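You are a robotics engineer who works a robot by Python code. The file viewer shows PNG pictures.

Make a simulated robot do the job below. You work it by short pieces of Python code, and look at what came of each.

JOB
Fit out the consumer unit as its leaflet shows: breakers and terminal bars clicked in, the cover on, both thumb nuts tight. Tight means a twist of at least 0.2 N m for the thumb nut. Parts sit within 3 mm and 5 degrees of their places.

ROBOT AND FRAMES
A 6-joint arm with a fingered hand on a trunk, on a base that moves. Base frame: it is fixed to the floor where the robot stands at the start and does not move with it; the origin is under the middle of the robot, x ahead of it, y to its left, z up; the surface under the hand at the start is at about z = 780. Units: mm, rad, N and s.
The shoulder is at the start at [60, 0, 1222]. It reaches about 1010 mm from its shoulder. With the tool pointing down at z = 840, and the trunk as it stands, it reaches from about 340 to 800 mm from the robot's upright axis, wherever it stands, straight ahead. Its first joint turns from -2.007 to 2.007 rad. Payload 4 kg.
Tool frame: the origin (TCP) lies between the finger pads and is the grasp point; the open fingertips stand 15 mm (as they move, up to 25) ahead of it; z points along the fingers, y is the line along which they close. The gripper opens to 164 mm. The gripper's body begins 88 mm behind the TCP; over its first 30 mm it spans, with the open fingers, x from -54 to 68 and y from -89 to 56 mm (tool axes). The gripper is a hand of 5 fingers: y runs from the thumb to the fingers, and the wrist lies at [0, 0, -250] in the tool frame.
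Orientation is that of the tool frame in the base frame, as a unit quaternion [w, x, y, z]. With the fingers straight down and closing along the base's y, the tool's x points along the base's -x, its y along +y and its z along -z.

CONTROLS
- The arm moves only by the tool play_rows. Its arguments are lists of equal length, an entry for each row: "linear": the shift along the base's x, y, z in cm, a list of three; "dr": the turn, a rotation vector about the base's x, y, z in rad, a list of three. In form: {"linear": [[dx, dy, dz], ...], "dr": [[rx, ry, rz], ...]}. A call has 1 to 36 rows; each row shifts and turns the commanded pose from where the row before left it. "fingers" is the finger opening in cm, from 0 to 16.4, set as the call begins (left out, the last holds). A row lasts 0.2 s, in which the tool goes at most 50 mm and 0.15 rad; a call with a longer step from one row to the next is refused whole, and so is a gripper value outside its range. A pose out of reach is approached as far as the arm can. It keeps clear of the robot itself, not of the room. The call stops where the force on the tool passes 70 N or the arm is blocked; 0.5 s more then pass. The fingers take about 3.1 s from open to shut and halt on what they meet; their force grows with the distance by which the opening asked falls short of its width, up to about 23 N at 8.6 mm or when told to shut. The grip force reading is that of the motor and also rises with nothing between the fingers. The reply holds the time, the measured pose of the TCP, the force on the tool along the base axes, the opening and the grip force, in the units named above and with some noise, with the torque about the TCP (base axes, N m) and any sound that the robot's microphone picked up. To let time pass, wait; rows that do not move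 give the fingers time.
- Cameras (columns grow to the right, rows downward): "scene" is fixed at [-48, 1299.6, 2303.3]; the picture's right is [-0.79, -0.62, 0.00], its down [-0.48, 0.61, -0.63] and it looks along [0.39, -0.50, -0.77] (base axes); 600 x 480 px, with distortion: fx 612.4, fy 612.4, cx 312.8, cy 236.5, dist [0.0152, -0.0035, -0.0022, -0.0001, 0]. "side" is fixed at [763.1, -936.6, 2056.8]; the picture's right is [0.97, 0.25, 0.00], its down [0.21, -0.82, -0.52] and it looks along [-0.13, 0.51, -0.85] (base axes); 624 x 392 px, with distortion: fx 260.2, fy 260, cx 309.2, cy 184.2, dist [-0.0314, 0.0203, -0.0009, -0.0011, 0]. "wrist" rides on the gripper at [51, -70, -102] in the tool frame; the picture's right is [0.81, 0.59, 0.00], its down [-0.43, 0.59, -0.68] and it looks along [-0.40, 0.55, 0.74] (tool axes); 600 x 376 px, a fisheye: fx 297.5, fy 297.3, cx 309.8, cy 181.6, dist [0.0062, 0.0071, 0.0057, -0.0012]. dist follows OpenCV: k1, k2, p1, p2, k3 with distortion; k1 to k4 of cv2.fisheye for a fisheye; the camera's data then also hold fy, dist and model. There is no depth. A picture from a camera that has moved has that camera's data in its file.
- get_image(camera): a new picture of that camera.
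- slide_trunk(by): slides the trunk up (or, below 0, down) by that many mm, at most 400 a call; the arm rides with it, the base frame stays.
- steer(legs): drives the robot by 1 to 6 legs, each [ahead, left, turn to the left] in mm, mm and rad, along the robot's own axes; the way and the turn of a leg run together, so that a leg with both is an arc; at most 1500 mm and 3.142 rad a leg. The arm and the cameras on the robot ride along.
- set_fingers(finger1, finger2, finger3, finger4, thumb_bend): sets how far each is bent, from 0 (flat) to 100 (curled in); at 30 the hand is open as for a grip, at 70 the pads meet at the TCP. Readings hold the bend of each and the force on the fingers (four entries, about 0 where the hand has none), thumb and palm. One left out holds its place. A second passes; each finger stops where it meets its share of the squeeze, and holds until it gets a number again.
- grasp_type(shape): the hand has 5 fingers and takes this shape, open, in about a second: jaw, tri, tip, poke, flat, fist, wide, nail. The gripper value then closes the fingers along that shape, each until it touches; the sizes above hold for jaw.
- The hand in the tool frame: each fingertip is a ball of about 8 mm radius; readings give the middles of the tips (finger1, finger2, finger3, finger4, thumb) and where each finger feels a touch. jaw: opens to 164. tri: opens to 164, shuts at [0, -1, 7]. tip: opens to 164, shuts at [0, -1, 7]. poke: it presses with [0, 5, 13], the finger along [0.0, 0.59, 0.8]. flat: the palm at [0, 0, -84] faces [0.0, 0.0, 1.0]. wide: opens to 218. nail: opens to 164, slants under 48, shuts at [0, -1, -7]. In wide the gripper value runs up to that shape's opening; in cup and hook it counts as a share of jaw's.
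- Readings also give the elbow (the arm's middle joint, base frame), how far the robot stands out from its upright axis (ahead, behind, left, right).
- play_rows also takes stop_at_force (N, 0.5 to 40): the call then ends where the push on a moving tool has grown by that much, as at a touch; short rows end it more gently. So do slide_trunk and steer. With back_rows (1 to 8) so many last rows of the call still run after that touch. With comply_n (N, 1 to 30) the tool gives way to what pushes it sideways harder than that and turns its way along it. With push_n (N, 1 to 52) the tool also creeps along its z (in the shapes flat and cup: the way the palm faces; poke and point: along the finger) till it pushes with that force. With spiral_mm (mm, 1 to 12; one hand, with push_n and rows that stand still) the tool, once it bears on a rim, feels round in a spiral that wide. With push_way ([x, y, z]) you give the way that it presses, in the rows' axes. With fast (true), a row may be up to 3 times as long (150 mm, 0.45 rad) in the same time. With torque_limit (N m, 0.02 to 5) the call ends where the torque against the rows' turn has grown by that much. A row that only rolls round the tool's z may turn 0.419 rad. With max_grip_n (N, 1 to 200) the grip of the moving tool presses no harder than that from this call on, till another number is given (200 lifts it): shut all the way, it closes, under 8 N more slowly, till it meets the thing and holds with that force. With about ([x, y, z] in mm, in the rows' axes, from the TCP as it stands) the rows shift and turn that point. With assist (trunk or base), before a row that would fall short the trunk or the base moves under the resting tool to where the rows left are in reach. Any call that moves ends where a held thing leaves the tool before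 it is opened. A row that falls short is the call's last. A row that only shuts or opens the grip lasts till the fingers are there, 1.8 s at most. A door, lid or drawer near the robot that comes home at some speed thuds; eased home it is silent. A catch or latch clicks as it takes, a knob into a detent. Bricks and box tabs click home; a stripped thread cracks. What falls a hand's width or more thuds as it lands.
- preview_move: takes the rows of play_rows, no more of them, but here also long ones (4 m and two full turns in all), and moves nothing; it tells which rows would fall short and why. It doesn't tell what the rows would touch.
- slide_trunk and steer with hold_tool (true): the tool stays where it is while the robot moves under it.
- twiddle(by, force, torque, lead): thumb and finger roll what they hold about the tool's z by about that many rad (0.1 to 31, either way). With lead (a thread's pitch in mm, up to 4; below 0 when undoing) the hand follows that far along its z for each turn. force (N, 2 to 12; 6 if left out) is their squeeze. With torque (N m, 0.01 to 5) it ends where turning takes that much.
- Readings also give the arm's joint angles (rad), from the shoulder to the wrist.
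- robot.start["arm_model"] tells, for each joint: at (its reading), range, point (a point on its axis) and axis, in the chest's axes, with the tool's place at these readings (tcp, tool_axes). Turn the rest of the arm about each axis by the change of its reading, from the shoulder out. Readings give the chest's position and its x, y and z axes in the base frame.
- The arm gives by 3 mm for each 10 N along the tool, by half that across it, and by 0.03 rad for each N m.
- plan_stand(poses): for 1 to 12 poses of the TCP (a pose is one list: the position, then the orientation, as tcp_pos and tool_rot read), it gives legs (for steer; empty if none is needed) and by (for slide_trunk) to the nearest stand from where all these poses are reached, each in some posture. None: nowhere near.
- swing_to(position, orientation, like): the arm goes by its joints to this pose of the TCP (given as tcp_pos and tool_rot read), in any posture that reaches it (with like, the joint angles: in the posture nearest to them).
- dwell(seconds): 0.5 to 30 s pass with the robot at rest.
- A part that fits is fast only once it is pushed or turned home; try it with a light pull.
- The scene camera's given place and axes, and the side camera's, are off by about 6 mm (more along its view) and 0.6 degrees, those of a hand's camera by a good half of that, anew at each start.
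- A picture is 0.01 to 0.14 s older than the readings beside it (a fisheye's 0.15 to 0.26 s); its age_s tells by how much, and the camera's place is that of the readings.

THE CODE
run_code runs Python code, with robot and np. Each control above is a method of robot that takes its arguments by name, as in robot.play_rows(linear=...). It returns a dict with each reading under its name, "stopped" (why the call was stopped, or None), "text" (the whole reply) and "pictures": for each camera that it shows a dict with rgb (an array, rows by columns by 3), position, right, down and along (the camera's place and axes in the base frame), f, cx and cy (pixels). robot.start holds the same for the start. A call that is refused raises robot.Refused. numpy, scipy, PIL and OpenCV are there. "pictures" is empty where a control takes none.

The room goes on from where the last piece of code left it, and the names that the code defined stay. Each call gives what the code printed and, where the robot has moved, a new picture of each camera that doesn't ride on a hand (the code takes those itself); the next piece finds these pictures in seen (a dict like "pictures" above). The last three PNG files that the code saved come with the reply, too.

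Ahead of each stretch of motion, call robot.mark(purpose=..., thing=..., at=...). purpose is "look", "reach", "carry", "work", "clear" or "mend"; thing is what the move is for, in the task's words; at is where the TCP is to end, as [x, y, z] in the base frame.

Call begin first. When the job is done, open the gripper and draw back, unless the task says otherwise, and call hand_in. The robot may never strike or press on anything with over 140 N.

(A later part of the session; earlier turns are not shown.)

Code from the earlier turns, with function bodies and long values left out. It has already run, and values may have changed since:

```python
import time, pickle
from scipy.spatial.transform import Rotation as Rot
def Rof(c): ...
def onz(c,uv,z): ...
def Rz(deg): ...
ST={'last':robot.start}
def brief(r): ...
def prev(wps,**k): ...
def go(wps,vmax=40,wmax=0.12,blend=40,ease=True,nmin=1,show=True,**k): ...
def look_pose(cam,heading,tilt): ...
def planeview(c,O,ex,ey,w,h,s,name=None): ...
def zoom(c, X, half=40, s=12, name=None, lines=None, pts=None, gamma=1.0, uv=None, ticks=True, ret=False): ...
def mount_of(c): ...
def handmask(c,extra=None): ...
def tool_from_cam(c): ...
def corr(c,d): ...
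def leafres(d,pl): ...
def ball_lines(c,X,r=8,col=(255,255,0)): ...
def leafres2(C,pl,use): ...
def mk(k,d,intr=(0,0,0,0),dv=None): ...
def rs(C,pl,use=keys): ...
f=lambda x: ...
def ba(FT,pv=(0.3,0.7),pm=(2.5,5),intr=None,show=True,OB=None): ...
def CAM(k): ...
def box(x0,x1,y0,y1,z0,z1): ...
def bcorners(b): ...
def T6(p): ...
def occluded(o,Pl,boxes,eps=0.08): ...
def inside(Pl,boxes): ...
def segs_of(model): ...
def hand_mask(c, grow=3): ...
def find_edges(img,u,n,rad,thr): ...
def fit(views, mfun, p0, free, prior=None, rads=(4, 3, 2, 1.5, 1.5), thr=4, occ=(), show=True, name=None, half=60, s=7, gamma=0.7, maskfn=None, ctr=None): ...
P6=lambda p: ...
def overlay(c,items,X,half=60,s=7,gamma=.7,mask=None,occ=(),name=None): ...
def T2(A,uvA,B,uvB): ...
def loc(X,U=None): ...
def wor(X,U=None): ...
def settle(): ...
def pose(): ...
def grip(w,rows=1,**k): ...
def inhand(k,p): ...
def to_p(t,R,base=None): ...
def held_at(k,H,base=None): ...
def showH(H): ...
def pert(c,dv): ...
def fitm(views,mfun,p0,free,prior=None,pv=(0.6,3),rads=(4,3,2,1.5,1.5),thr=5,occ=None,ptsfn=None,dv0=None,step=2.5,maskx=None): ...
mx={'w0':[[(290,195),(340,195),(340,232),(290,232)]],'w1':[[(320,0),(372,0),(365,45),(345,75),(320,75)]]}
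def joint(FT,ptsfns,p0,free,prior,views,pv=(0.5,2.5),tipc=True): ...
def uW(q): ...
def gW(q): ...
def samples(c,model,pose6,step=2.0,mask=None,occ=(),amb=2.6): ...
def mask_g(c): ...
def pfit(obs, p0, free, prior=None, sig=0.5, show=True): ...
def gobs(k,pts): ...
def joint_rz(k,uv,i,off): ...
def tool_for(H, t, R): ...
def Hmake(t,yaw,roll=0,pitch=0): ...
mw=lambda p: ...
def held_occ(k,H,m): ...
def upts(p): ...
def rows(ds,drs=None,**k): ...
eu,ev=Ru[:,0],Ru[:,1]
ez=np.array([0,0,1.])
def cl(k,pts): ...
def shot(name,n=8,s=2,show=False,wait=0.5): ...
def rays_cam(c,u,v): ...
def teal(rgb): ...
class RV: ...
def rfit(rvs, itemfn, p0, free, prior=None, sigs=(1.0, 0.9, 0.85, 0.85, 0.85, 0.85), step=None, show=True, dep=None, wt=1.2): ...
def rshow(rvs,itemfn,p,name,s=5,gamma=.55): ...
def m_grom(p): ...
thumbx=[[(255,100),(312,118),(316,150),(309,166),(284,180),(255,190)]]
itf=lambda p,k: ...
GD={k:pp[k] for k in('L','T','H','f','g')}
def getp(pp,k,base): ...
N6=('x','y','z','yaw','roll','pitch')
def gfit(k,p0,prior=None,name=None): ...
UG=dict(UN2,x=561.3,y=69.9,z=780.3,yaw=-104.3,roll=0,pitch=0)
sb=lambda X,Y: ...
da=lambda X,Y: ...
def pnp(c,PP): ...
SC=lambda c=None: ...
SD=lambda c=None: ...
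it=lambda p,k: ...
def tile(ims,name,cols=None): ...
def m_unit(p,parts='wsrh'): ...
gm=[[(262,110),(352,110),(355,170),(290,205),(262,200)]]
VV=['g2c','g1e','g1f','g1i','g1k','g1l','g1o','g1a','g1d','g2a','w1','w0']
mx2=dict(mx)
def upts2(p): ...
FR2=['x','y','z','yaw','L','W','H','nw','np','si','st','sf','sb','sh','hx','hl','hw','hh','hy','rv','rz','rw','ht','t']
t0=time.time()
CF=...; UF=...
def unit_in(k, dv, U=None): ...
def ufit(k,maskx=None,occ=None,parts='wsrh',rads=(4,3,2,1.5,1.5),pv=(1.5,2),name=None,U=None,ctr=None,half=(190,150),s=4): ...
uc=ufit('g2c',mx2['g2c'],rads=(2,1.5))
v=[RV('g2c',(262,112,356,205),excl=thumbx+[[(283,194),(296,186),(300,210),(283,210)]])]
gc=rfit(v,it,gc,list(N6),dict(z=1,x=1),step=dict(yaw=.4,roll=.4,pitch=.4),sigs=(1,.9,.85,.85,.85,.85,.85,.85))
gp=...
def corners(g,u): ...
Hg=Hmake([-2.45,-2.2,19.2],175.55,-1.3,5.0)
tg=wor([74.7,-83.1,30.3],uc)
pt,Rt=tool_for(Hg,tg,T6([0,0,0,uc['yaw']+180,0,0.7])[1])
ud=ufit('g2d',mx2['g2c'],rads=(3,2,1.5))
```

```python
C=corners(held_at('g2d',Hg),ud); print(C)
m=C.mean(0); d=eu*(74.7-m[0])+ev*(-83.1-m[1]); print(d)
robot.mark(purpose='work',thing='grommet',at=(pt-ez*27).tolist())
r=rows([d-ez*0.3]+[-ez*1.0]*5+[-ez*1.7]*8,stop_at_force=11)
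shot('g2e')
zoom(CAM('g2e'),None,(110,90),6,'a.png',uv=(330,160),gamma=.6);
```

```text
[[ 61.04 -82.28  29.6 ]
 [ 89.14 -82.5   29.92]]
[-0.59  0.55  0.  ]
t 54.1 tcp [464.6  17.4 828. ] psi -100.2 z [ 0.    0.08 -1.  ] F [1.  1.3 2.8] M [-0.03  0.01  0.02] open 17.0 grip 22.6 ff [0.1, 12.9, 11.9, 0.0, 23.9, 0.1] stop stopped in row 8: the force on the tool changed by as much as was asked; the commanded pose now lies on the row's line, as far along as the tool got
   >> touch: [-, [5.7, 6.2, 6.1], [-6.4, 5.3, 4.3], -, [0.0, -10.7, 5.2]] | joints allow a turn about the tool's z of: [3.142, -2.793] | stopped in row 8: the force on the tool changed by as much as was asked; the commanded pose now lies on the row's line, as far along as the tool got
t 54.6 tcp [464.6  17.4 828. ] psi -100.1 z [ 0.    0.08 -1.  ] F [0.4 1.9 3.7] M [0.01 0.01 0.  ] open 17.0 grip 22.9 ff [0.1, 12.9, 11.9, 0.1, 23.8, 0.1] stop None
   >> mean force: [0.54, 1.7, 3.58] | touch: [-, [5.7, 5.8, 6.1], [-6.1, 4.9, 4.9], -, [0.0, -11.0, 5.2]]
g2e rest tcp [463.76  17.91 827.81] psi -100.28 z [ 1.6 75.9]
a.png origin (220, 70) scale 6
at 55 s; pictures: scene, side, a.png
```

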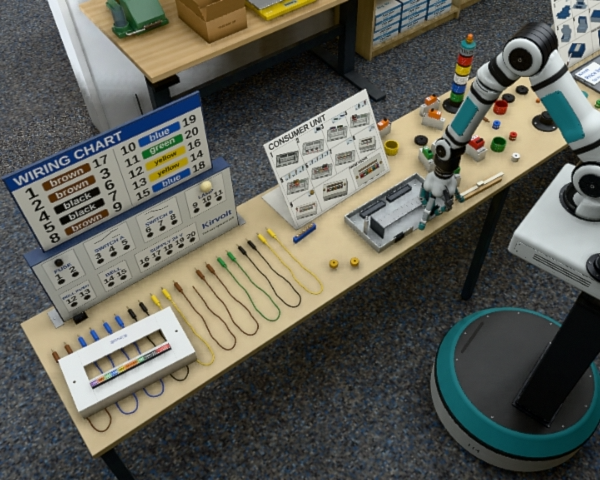

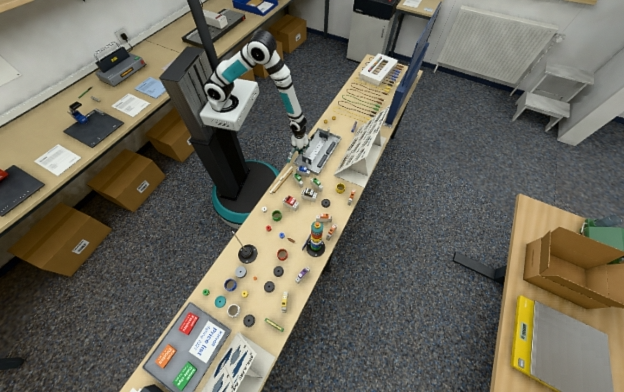

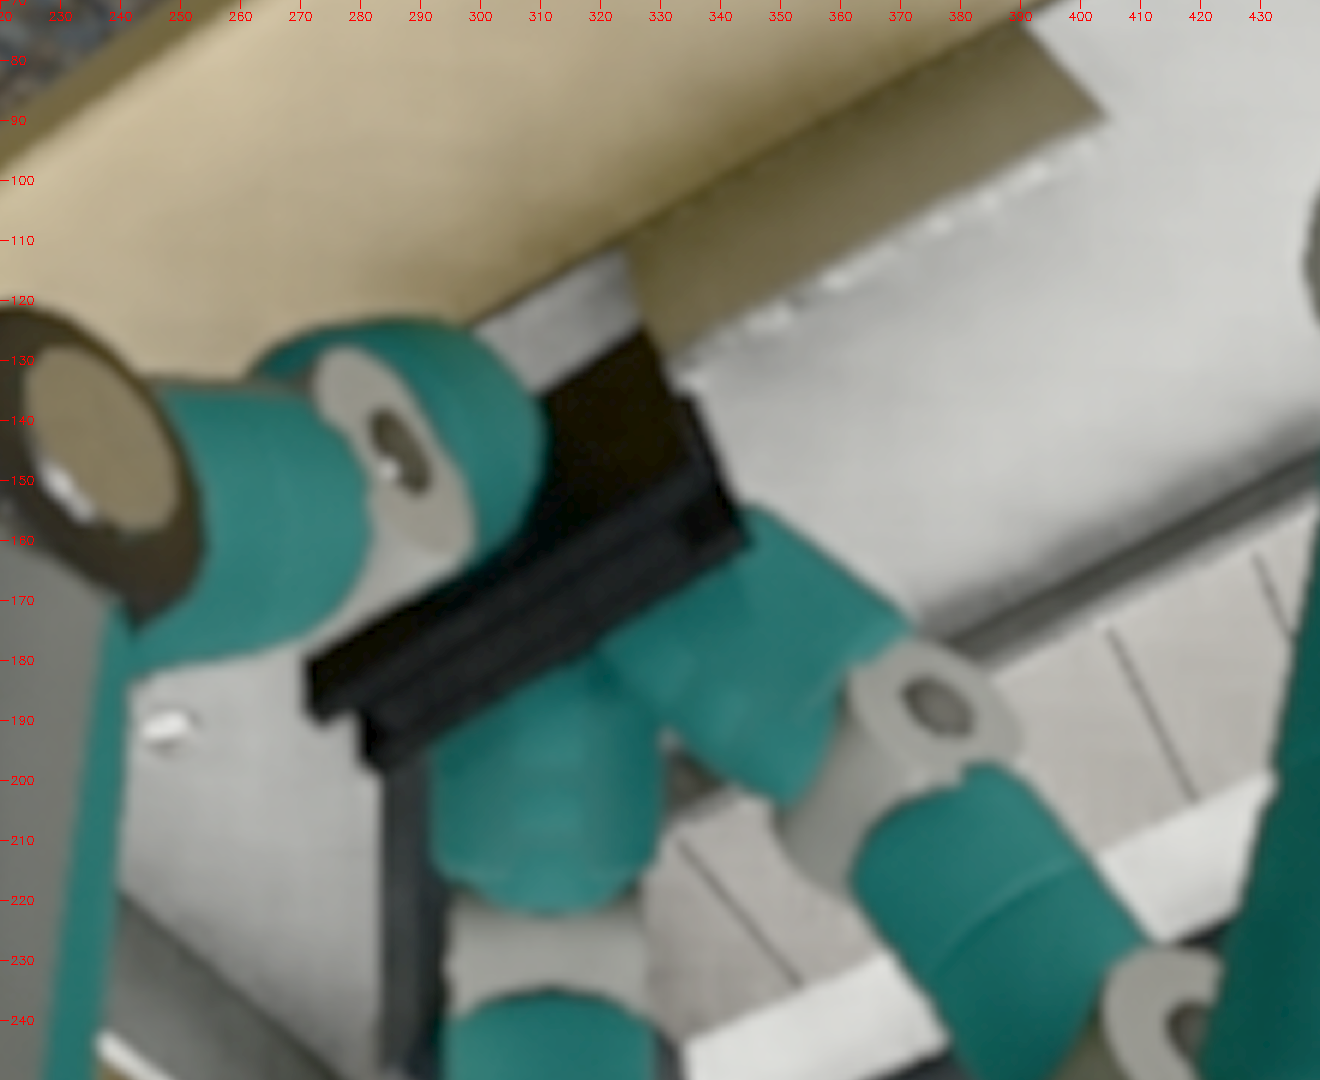

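```python
ue_=ufit('g2e',mx2['g2c'],rads=(3,2,1.5))
gp=pfit(gobs('g2e',[(327.0,124.3),(335.3,135.6),(345.2,160.5),(270.3,188.5),(280,198.5)]),held_at('g2e',Hg,GD),list(N6),dict(x=1,z=1,yaw=5,roll=2,pitch=5)); showH(inhand('g2e',gp))
print(corners(gp,ue_)); print('tool',loc(tool_from_cam(CAM('g2d'))[0],ud),loc(tool_from_cam(CAM('g2e'))[0],ue_))
overlay('g2e',[(m_unit(ue_,'ws'),P6(ue_)),(m_grom(GD),P6(gp))],tg+ez*10,(60,60),11,.55,name='a.png');
```

```text
n [232] cost 4.3 
    g2e [ 0.46 -0.13  0.12 -0.22 -0.35 -0.47]
pfit x=461.60(0.35) y=16.07(0.29) z=807.96(0.54) yaw=76.89(0.75) roll=-2.07(0.83) pitch=3.68(0.77) res [0.5, 0.5, -0.8, -0.9, 0.2, 0.4, -1.0, -1.0, 1.0, 1.0]
in hand t [-3.68 -1.56 19.65] rot(deg) [177.11  -2.97   7.94]
[[ 62.36 -82.73  27.37]
 [ 90.4  -82.2   29.16]]
tool [ 73.96 -80.03  49.06] [ 74.08 -80.82  48.11]
at 55 s; pictures: a.png
```

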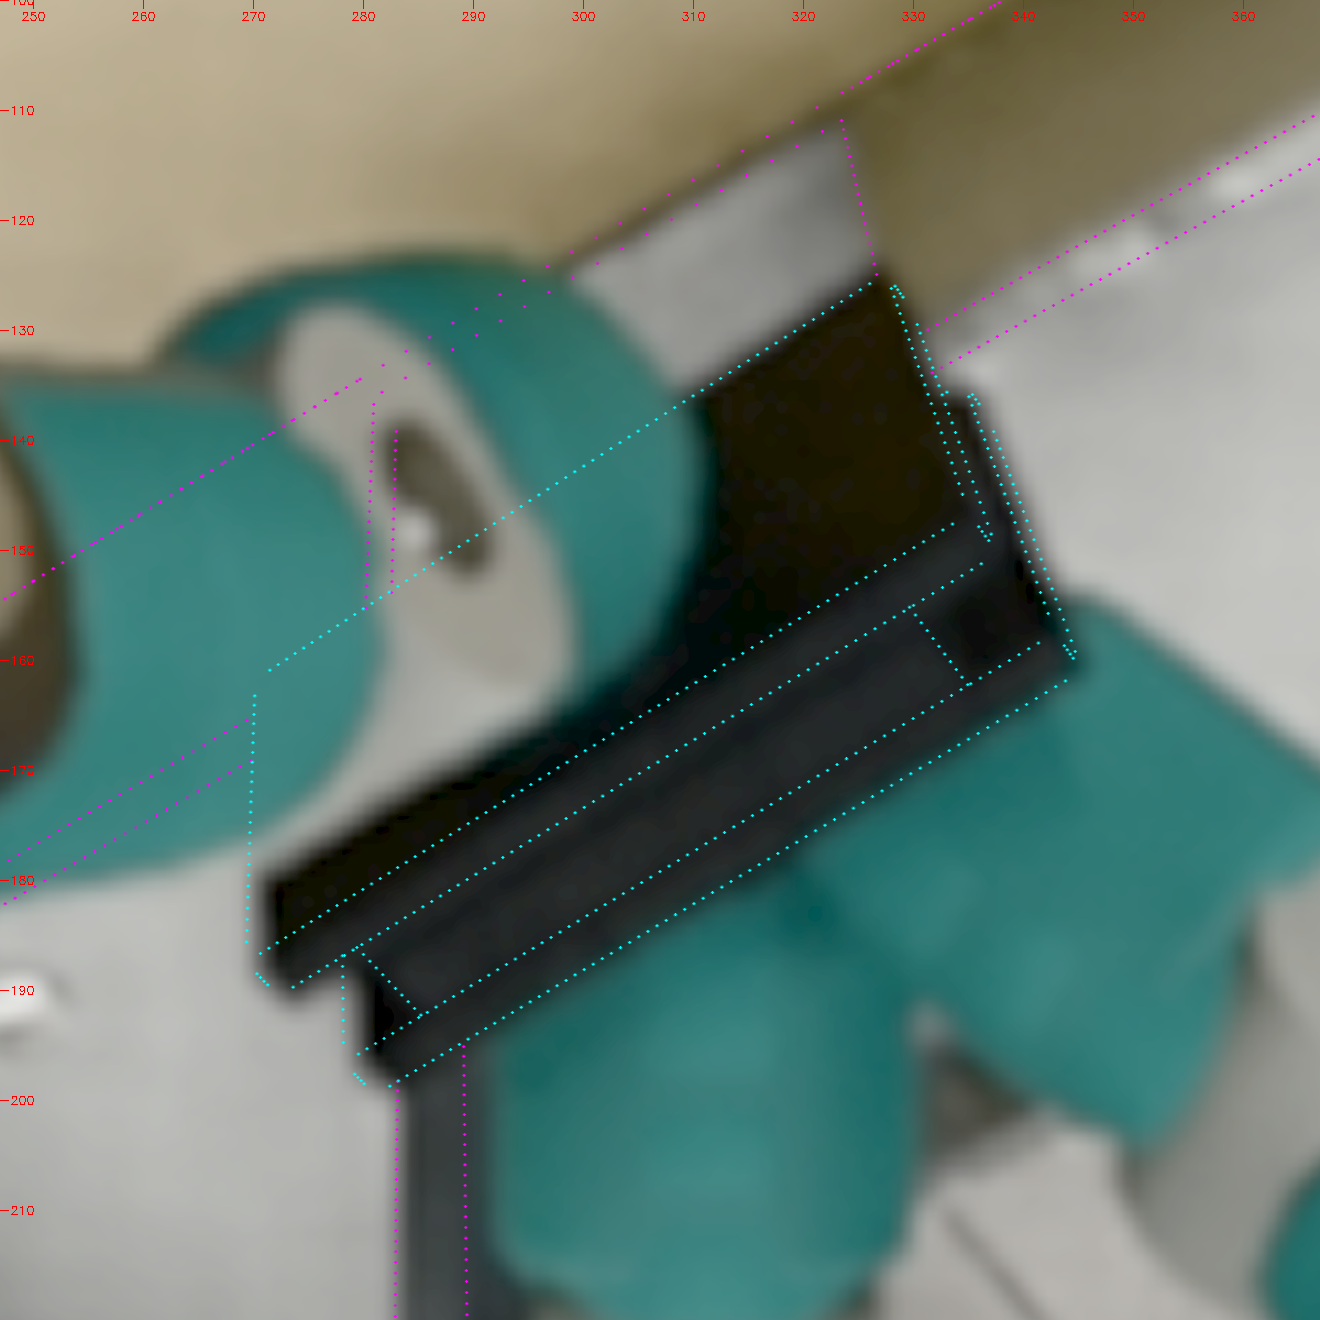

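```python
p,Rc=pose(); ax=np.cross(Rc[:,2],[0,0,-1.]); ax/=np.linalg.norm(ax)
Z=[0,0,0]
r=rows([ez*1.6,ez*0.3-eu*0.9-ev*0.3,-eu*0.9-ev*0.2]+[-ez*1.0]*6+[-ez*1.7]*7,stop_at_force=15)
shot('g2f')
zoom(CAM('g2f'),None,(110,90),6,'a.png',uv=(330,160),gamma=.6);
```

```text
t 57.6 tcp [464.   19.5 827.8] psi -100.2 z [ 0.    0.08 -1.  ] F [0.3 2.  2.6] M [-0.03 -0.01  0.01] open 17.1 grip 22.2 ff [0.0, 11.6, 11.5, 0.0, 23.8, 0.0] stop stopped in row 12: the force on the tool changed by as much as was asked; the commanded pose now lies on the row's line, as far along as the tool got
   >> touch: [-, [5.3, 6.2, 7.6], [-7.2, 5.0, 4.7], -, [0.0, -9.9, 5.1]] | joints allow a turn about the tool's z of: [3.142, -2.793] | stopped in row 12: the force on the tool changed by as much as was asked; the commanded pose now lies on the row's line, as far along as the tool got
t 58.1 tcp [463.7  19.4 827.9] psi -100.1 z [ 0.    0.08 -1.  ] F [1.  0.8 2.8] M [-0.01  0.    0.07] open 17.1 grip 23.1 ff [0.0, 12.0, 11.2, 0.0, 23.5, 0.1] stop None
   >> mean force: [0.65, 1.63, 3.23] | touch: [-, [4.8, 6.5, 6.7], [-7.3, 5.0, 5.1], -, [0.0, -10.3, 4.6]]
g2f rest tcp [464.28  18.98 826.74] psi -100.16 z [ 2.4 76.4]
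a.png origin (220, 70) scale 6
at 58 s; pictures: scene, side, a.png
```

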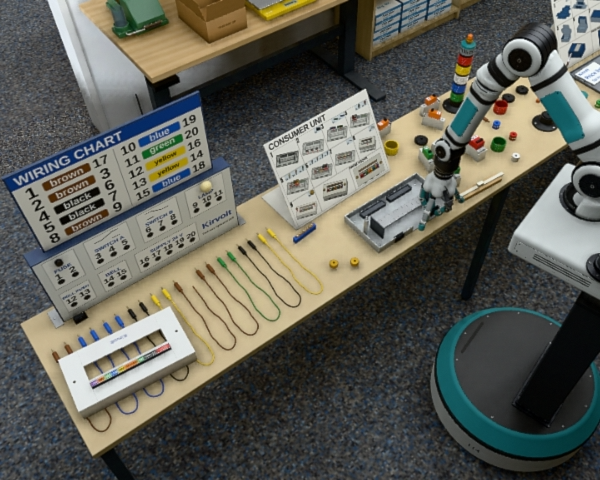

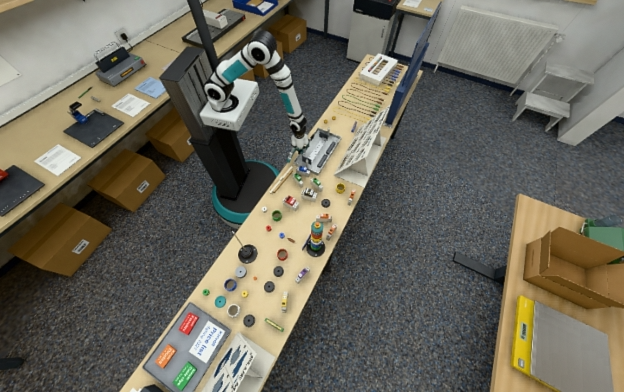

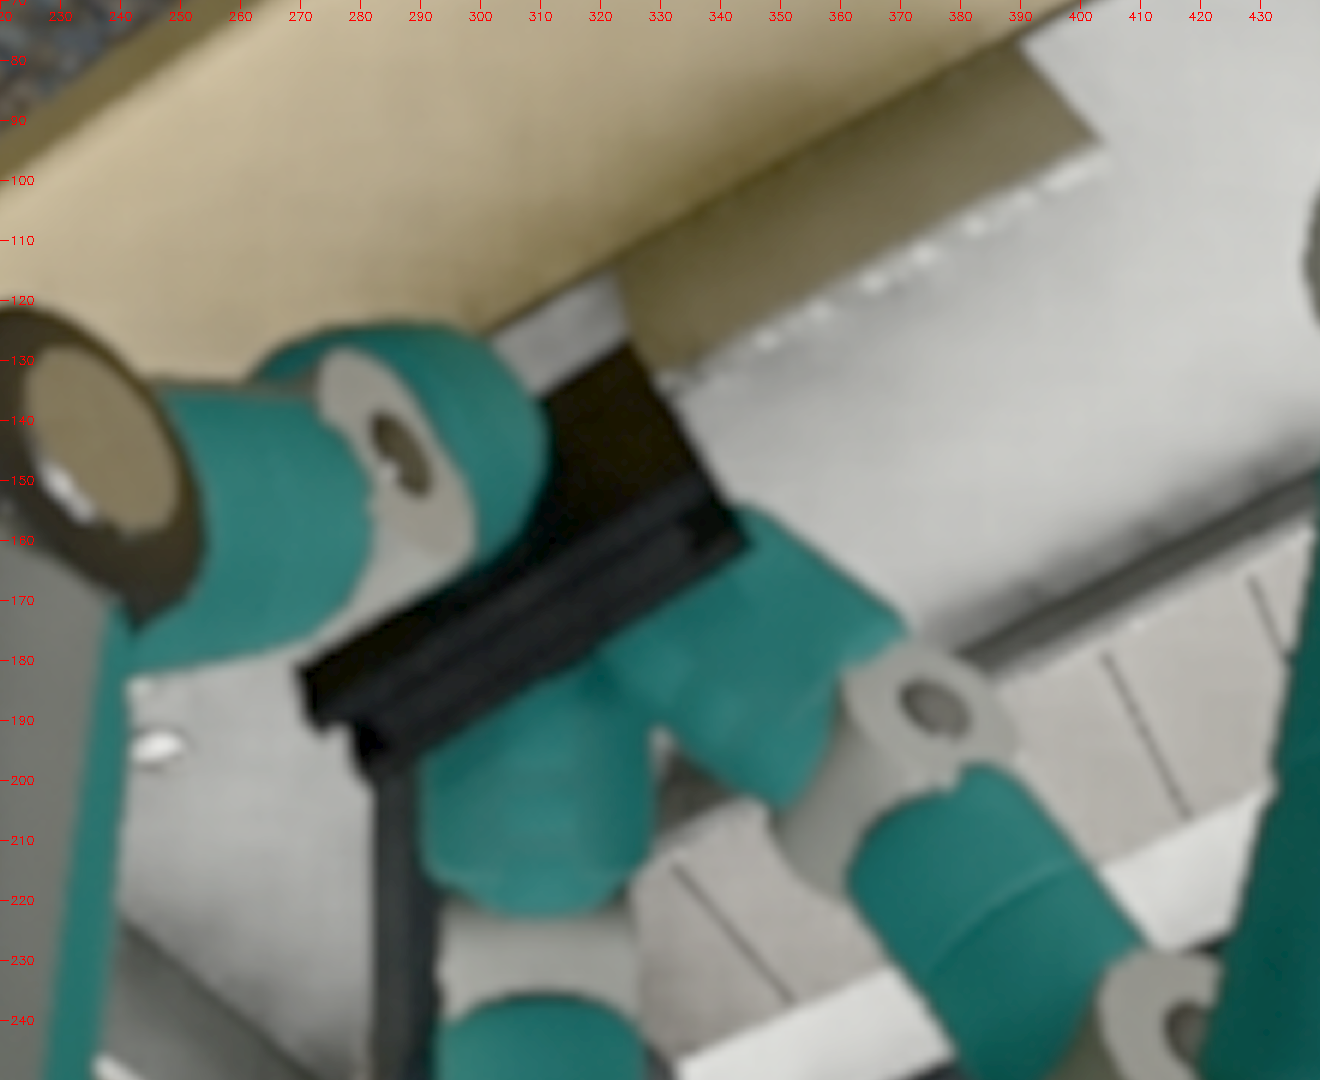

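```python
robot.mark(purpose='mend',thing='grommet',at=[464,20,831])
gp=pfit(gobs('g2f',[(324.6,126.5),None,(345.2,160.5),(270.5,190.3),(280,200.5)]),held_at('g2f',inhand('g2e',gp),GD),list(N6),dict(x=.7,z=1,yaw=3,roll=2,pitch=8)); H2=inhand('g2f',gp); showH(H2)
uf_=ufit('g2f',mx2['g2c'],rads=(3,2,1.5)); C=corners(gp,uf_); print(C)
tg=wor([74.2,-83.0,31.0],uf_); pt,Rt=tool_for(H2,tg,T6([0,0,0,uf_['yaw']+180,gp['roll'],2.0])[1]); p,Rc=pose(); print(pt-p,Rt[:,2])
go([(p+ez*3.5,None),(pt,Rt)],vmax=2.5,wmax=0.04,blend=0,ease=False)
shot('g2g')
ug_=ufit('g2g',mx2['g2c'],rads=(3,2,1.5))
overlay('g2g',[(m_unit(ug_,'ws'),P6(ug_)),(m_grom(GD),P6(held_at('g2g',H2)))],tg+ez*10,(60,60),11,.55,name='a.png');
```

```text
pfit x=461.92(0.39) y=15.07(0.37) z=806.61(0.56) yaw=75.48(0.91) roll=-0.96(0.97) pitch=8.16(1.01) res [-0.2, -0.1, -0.1, 0.3, -0.8, -1.0, 1.1, 0.8]
in hand t [-5.78 -1.4  19.77] rot(deg) [175.49  -1.94  12.44]
n [230] cost 5.0 
    g2f [-0.25  0.43 -0.61 -0.72  0.51 -1.26]
[[ 63.05 -82.76  24.14]
 [ 90.87 -82.95  28.1 ]]
[-0.03  0.61  5.23] [ 0.03  0.18 -0.98]
t 59.6 tcp [462.2  20.8 831.5] psi -99.5 z [ 0.02  0.18 -0.98] F [-0.5 -0.1 -0.4] M [ 0.01 -0.06 -0.01] open 17.0 grip 22.8 ff [0.1, 13.6, 10.3, 0.0, 21.4, 0.0] stop None
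   >> touch: [-, [5.1, 6.3, 5.6], [-8.0, 5.3, 5.4], -, [-1.3, -10.4, 5.0]] | joints allow a turn about the tool's z of: [3.491, -2.443]
t 60.1 tcp [462.4  20.6 831.8] psi -99.6 z [ 0.02  0.18 -0.98] F [ 0.5 -0.2  1.2] M [0.   0.   0.02] open 17.0 grip 22.7 ff [0.1, 13.7, 10.2, 0.0, 21.4, 0.0] stop None
   >> mean force: [-0.16, -0.13, -0.22] | touch: [-, [4.9, 6.3, 6.2], [-7.9, 4.4, 5.2], -, [-0.9, -10.4, 4.0]]
g2g rest tcp [462.3   19.43 830.37] psi -99.79 z [ 20.4 182.4]
n [223] cost 7.8 
    g2g [ 0.92  0.53 -0.01 -0.49 -0.63 -0.72]
at 60 s; pictures: scene, side, a.png
```

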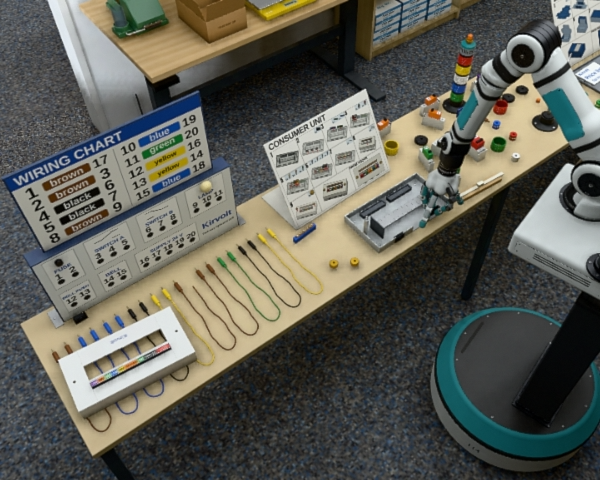

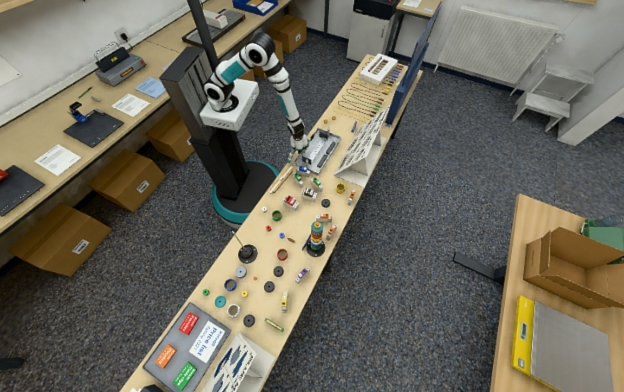

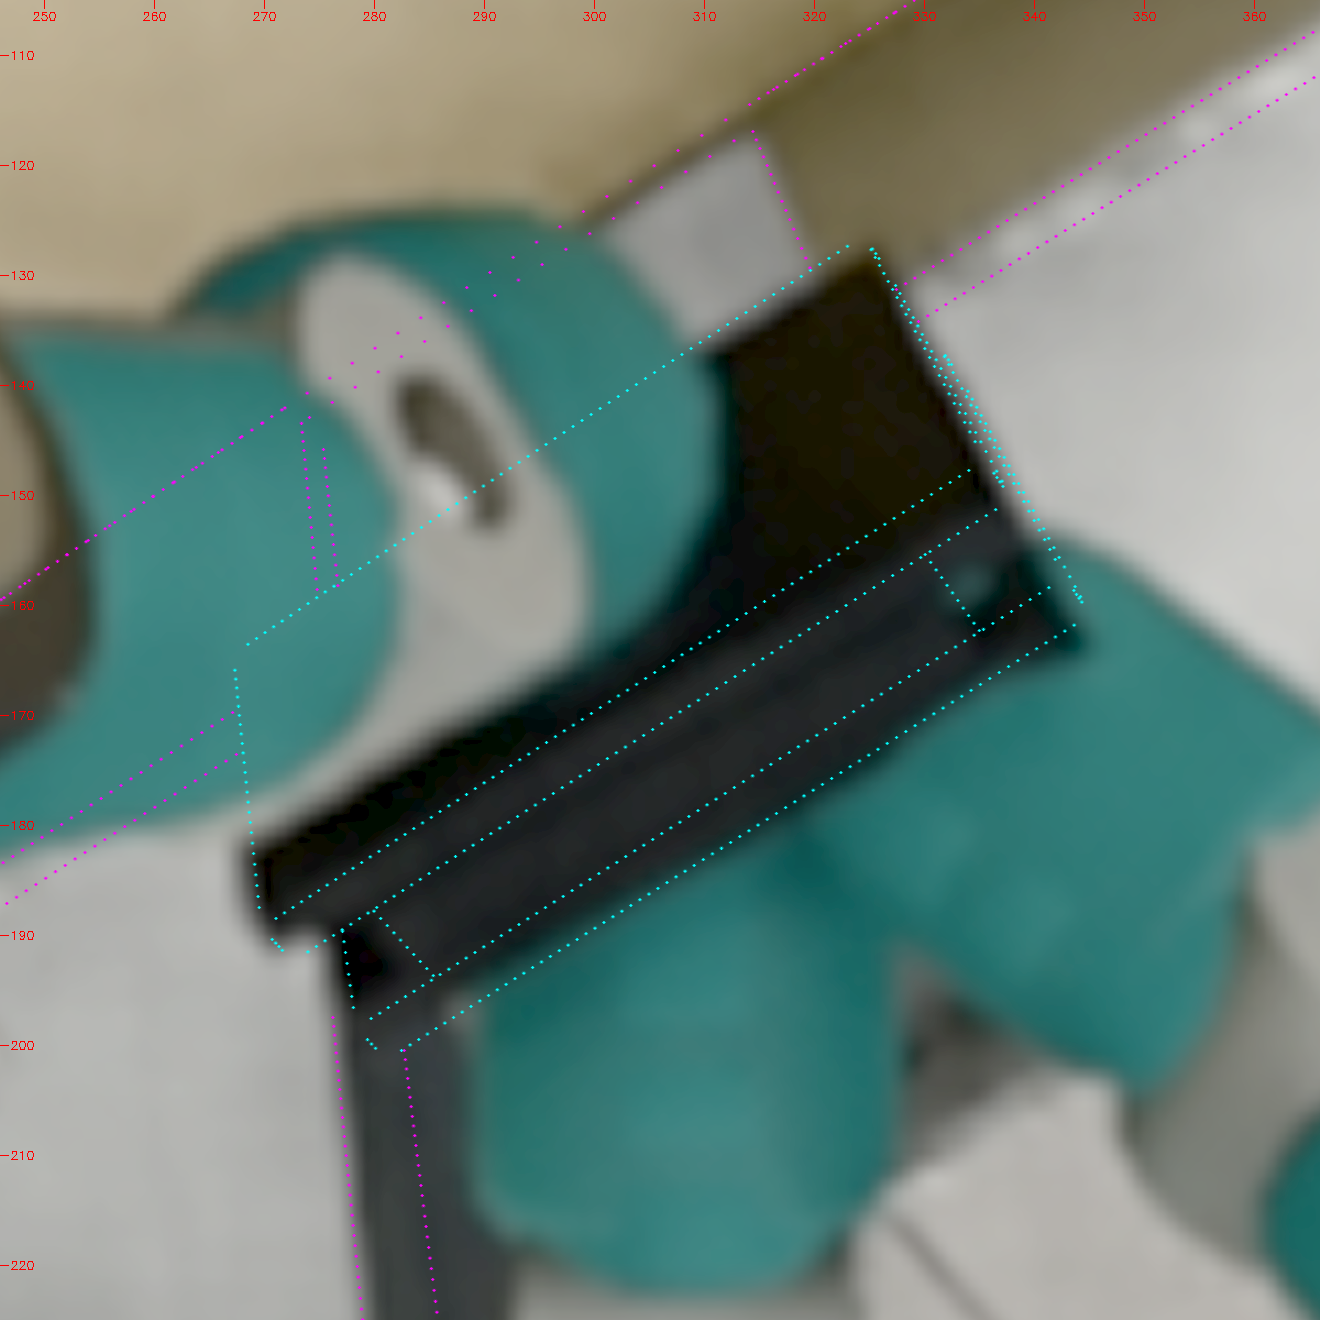

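```python
gp=pfit(gobs('g2g',[(325.2,127.2),None,(344.7,164),(269.3,189.3),(278,198.7)]),held_at('g2g',H2,GD),list(N6),dict(x=.7,z=.7,yaw=6,roll=2,pitch=3)); H3=inhand('g2g',gp); showH(H3)
print(corners(gp,ug_))
v=[RV('g2g',(262,112,356,205),excl=thumbx+[[(274,192),(290,192),(300,210),(274,210)]])]
gr=rfit(v,it,gp,list(N6),dict(z=.3,x=.5),step=dict(yaw=.4,roll=.4,pitch=.4),sigs=(.9,.85,.85,.85,.85,.85)); showH(inhand('g2g',gr)); print(corners(gr,ug_))
overlay('g2g',[(m_unit(ug_,'ws'),P6(ug_)),(m_grom(GD),P6(gp))],tg+ez*10,(60,60),11,.4,name='a.png');
print(ST['last']['fingertips'])
```

```text
pfit x=459.85(0.38) y=17.66(0.31) z=809.12(0.49) yaw=72.31(0.94) roll=2.58(1.05) pitch=0.64(1.05) res [0.1, -0.1, 0.0, 0.1, -0.8, -1.1, 0.8, 1.3]
in hand t [-6.02 -1.87 20.51] rot(deg) [171.94   0.48  11.01]
[[ 60.42 -83.41  29.13]
 [ 88.47 -85.12  29.42]]
rfit [0.2029999941587448] x=459.05(0.04,-0.09) y=18.14(0.02,+0.03) z=810.85(0.06,+0.09) yaw=71.51(0.09,-0.12) roll=2.72(0.13,+0.16) pitch=1.36(0.09,+0.10)
in hand t [-5.37 -2.76 18.88] rot(deg) [171.1    0.47  11.69]
[[ 60.17 -84.11  30.69]
 [ 88.18 -86.21  31.32]]
[[91.3, -29.3, 4.6], [7.9, 8.6, 4.6], [-8.8, 10.0, 4.9], [-97.6, -32.8, 1.2], [-0.2, -15.9, 4.4]]
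at 60 s; pictures: a.png
```

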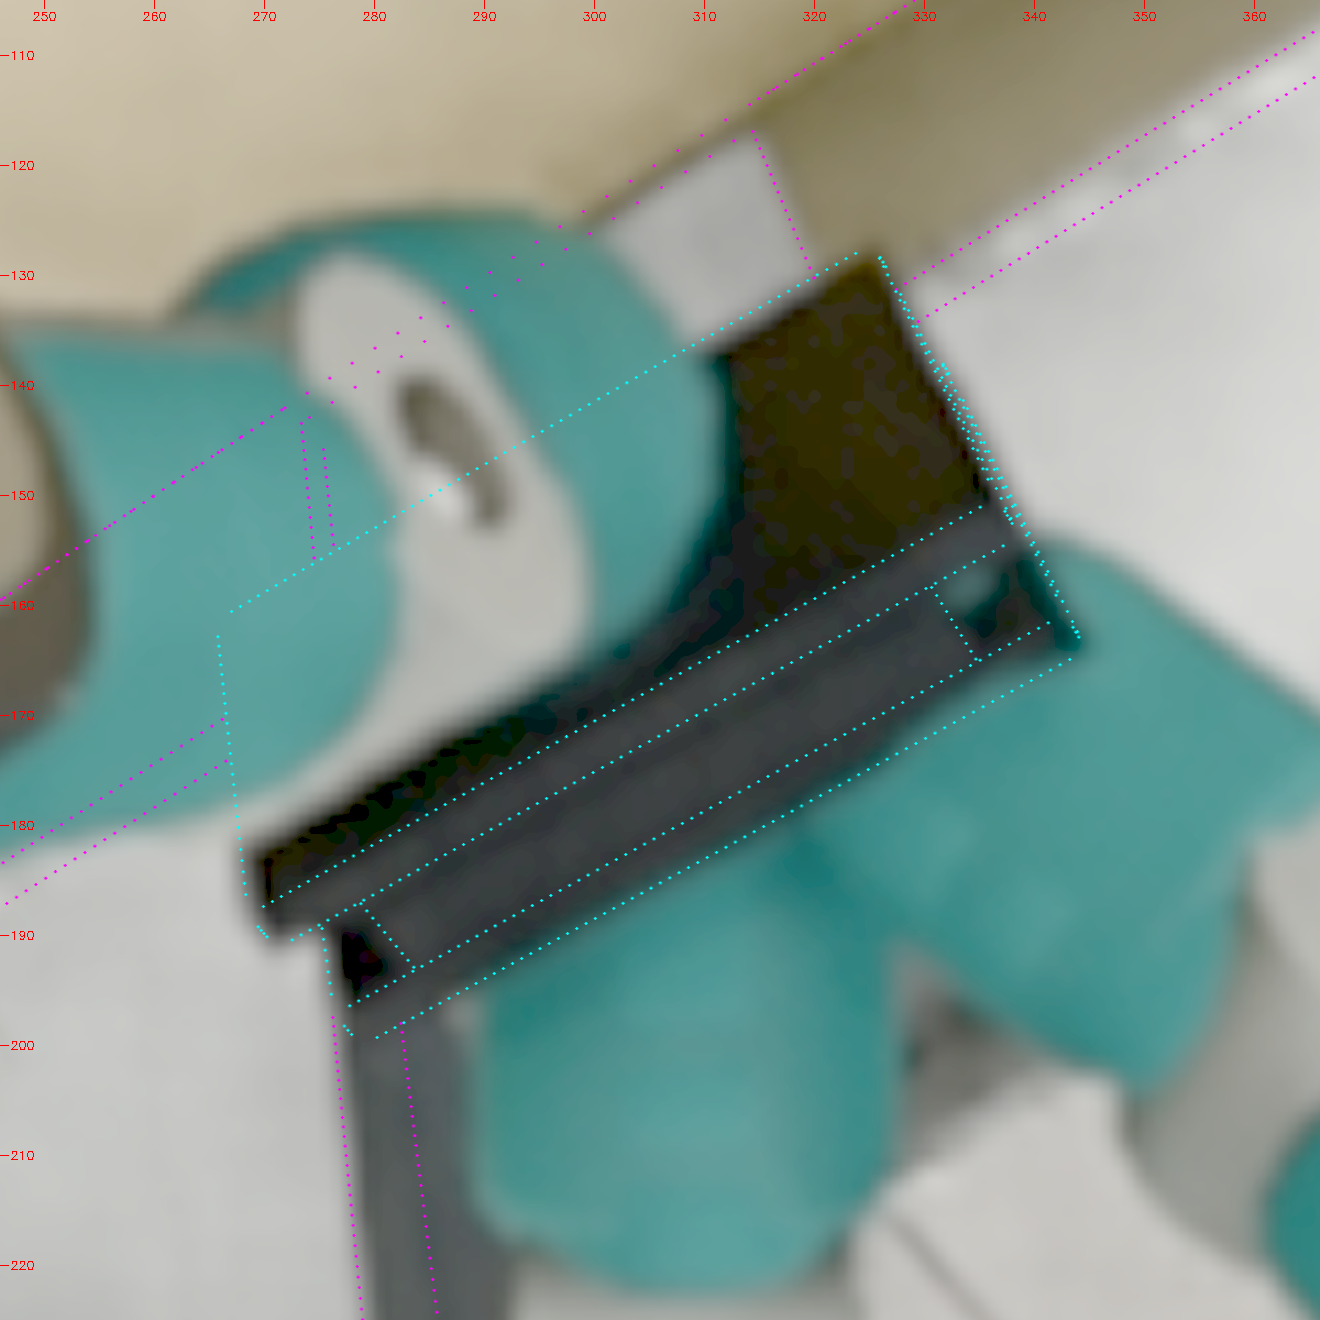

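```python
t,R=T6(P6(gp)); piv=t+R@[14,0,0]; p,Rc=pose(); Q=Rz(3.4)
go([(piv+Q@(p-piv)+ev*0.4+eu*0.2,Q@Rc)],vmax=1.0,wmax=0.03,blend=0,ease=False)
shot('g2h')
uh_=ufit('g2h',mx2['g2c'],rads=(3,2,1.5)); print(corners(held_at('g2h',H3),uh_))
overlay('g2h',[(m_unit(uh_,'ws'),P6(uh_)),(m_grom(GD),P6(held_at('g2h',H3)))],tg+ez*10,(60,60),11,.45,name='a.png');
```

```text
t 61.0 tcp [464.4  18.4 829.3] psi -96.0 z [ 0.01  0.18 -0.98] F [ 0.  -0.5  0.1] M [0.01 0.02 0.01] open 16.5 grip 22.9 ff [0.0, 14.0, 10.1, 0.0, 21.7, 0.0] stop None
   >> touch: [-, [5.0, 5.3, 6.2], [-8.0, 4.7, 4.4], -, [-1.2, -9.4, 4.3]] | joints allow a turn about the tool's z of: [3.491, -2.443]
t 61.5 tcp [464.4  18.5 829.2] psi -96.0 z [ 0.01  0.18 -0.98] F [-0.7 -0.6  0.6] M [ 0.    0.04 -0.01] open 16.3 grip 23.0 ff [0.0, 13.7, 10.9, 0.0, 21.4, 0.0] stop None
   >> mean force: [-0.12, 0.02, 0.13] | touch: [-, [4.2, 5.4, 6.1], [-6.5, 6.0, 4.7], -, [-0.7, -9.5, 5.2]]
g2h rest tcp [464.4   19.01 829.8 ] psi -96.00 z [  9.3 184.2]
n [208] cost 6.5 
    g2h [-0.05  0.24 -0.13 -0.2  -0.07 -0.49]
[[ 61.01 -82.92  28.47]
 [ 89.11 -82.78  28.74]]
at 62 s; pictures: scene, side, a.png
```

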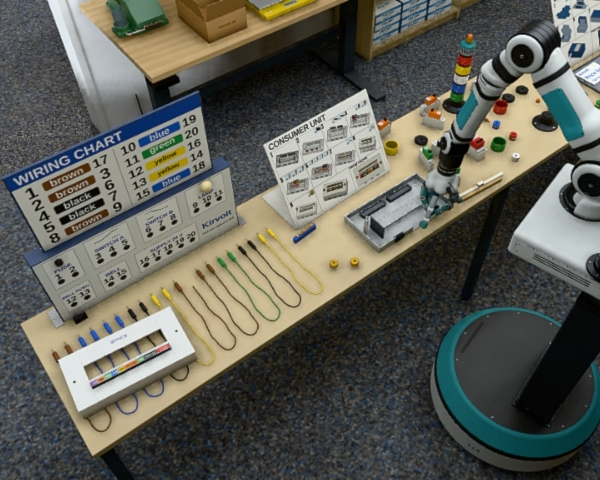

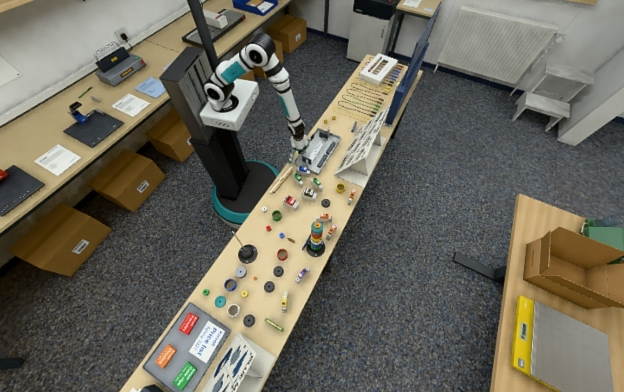

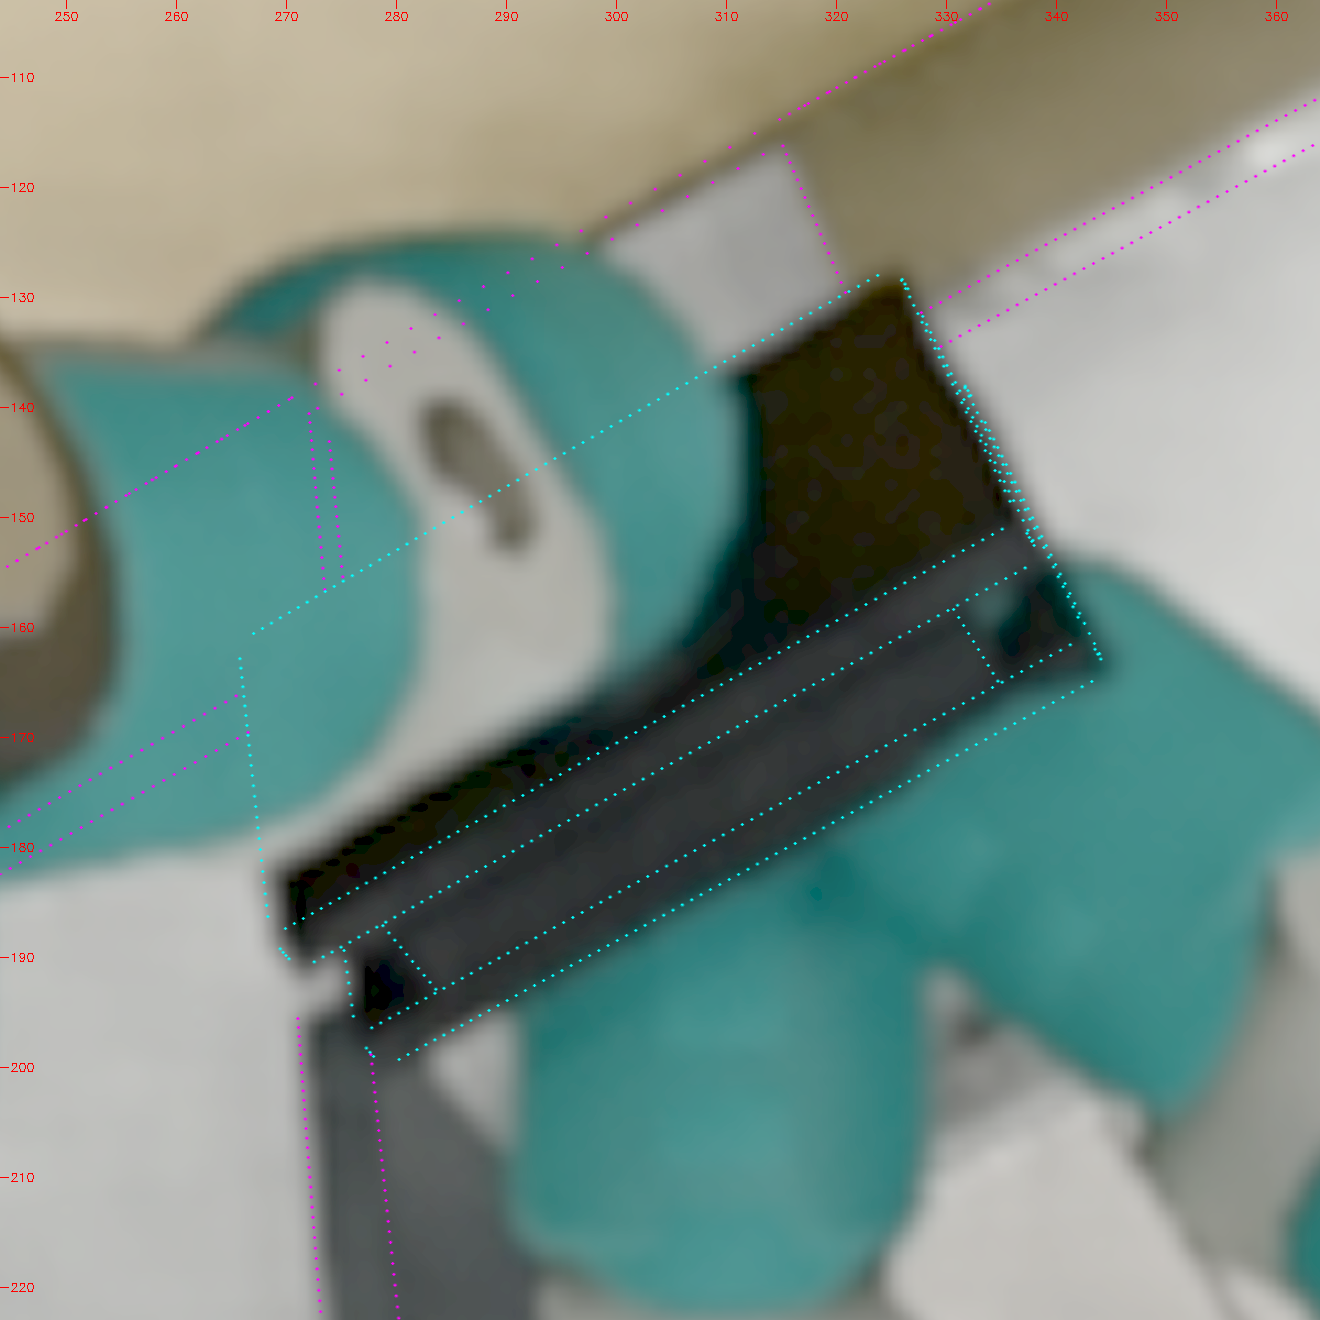

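```python
robot.mark(purpose='work',thing='grommet',at=[464,20,812])
r=rows([-eu*0.85-ev*0.2,-ez*0.5]+[-ez*1.0]*5+[-ez*1.7]*6,stop_at_force=12)
shot('g2i')
zoom(CAM('g2i'),None,(110,90),6,'a.png',uv=(330,160),gamma=.6);
```

```text
t 64.4 tcp [465.6  21.4 823.4] psi -96.0 z [ 0.01  0.18 -0.98] F [0.6 3.1 5. ] M [-0.05  0.03  0.01] open 16.4 grip 22.9 ff [0.0, 13.9, 12.5, 0.0, 22.0, 0.0] stop stopped in row 12: the force on the tool changed by as much as was asked; the commanded pose now lies on the row's line, as far along as the tool got
   >> touch: [-, [5.1, 7.3, 5.8], [-6.2, 5.9, 5.1], -, [-1.0, -9.3, 4.9]] | joints allow a turn about the tool's z of: [3.665, -2.443] | stopped in row 12: the force on the tool changed by as much as was asked; the commanded pose now lies on the row's line, as far along as the tool got
t 65.0 tcp [465.6  21.4 823.4] psi -96.0 z [ 0.01  0.18 -0.98] F [0.5 2.8 4.7] M [-0.04  0.01  0.01] open 16.4 grip 23.2 ff [0.0, 14.3, 13.0, 0.0, 22.2, 0.0] stop None
   >> mean force: [0.86, 2.55, 4.06] | touch: [-, [5.3, 7.1, 6.6], [-6.4, 5.8, 5.2], -, [-1.2, -8.4, 4.5]]
g2i rest tcp [463.95  22.65 823.61] psi -95.99 z [ 11.5 182.6]
a.png origin (220, 70) scale 6
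at 65 s; pictures: scene, side, a.png
```

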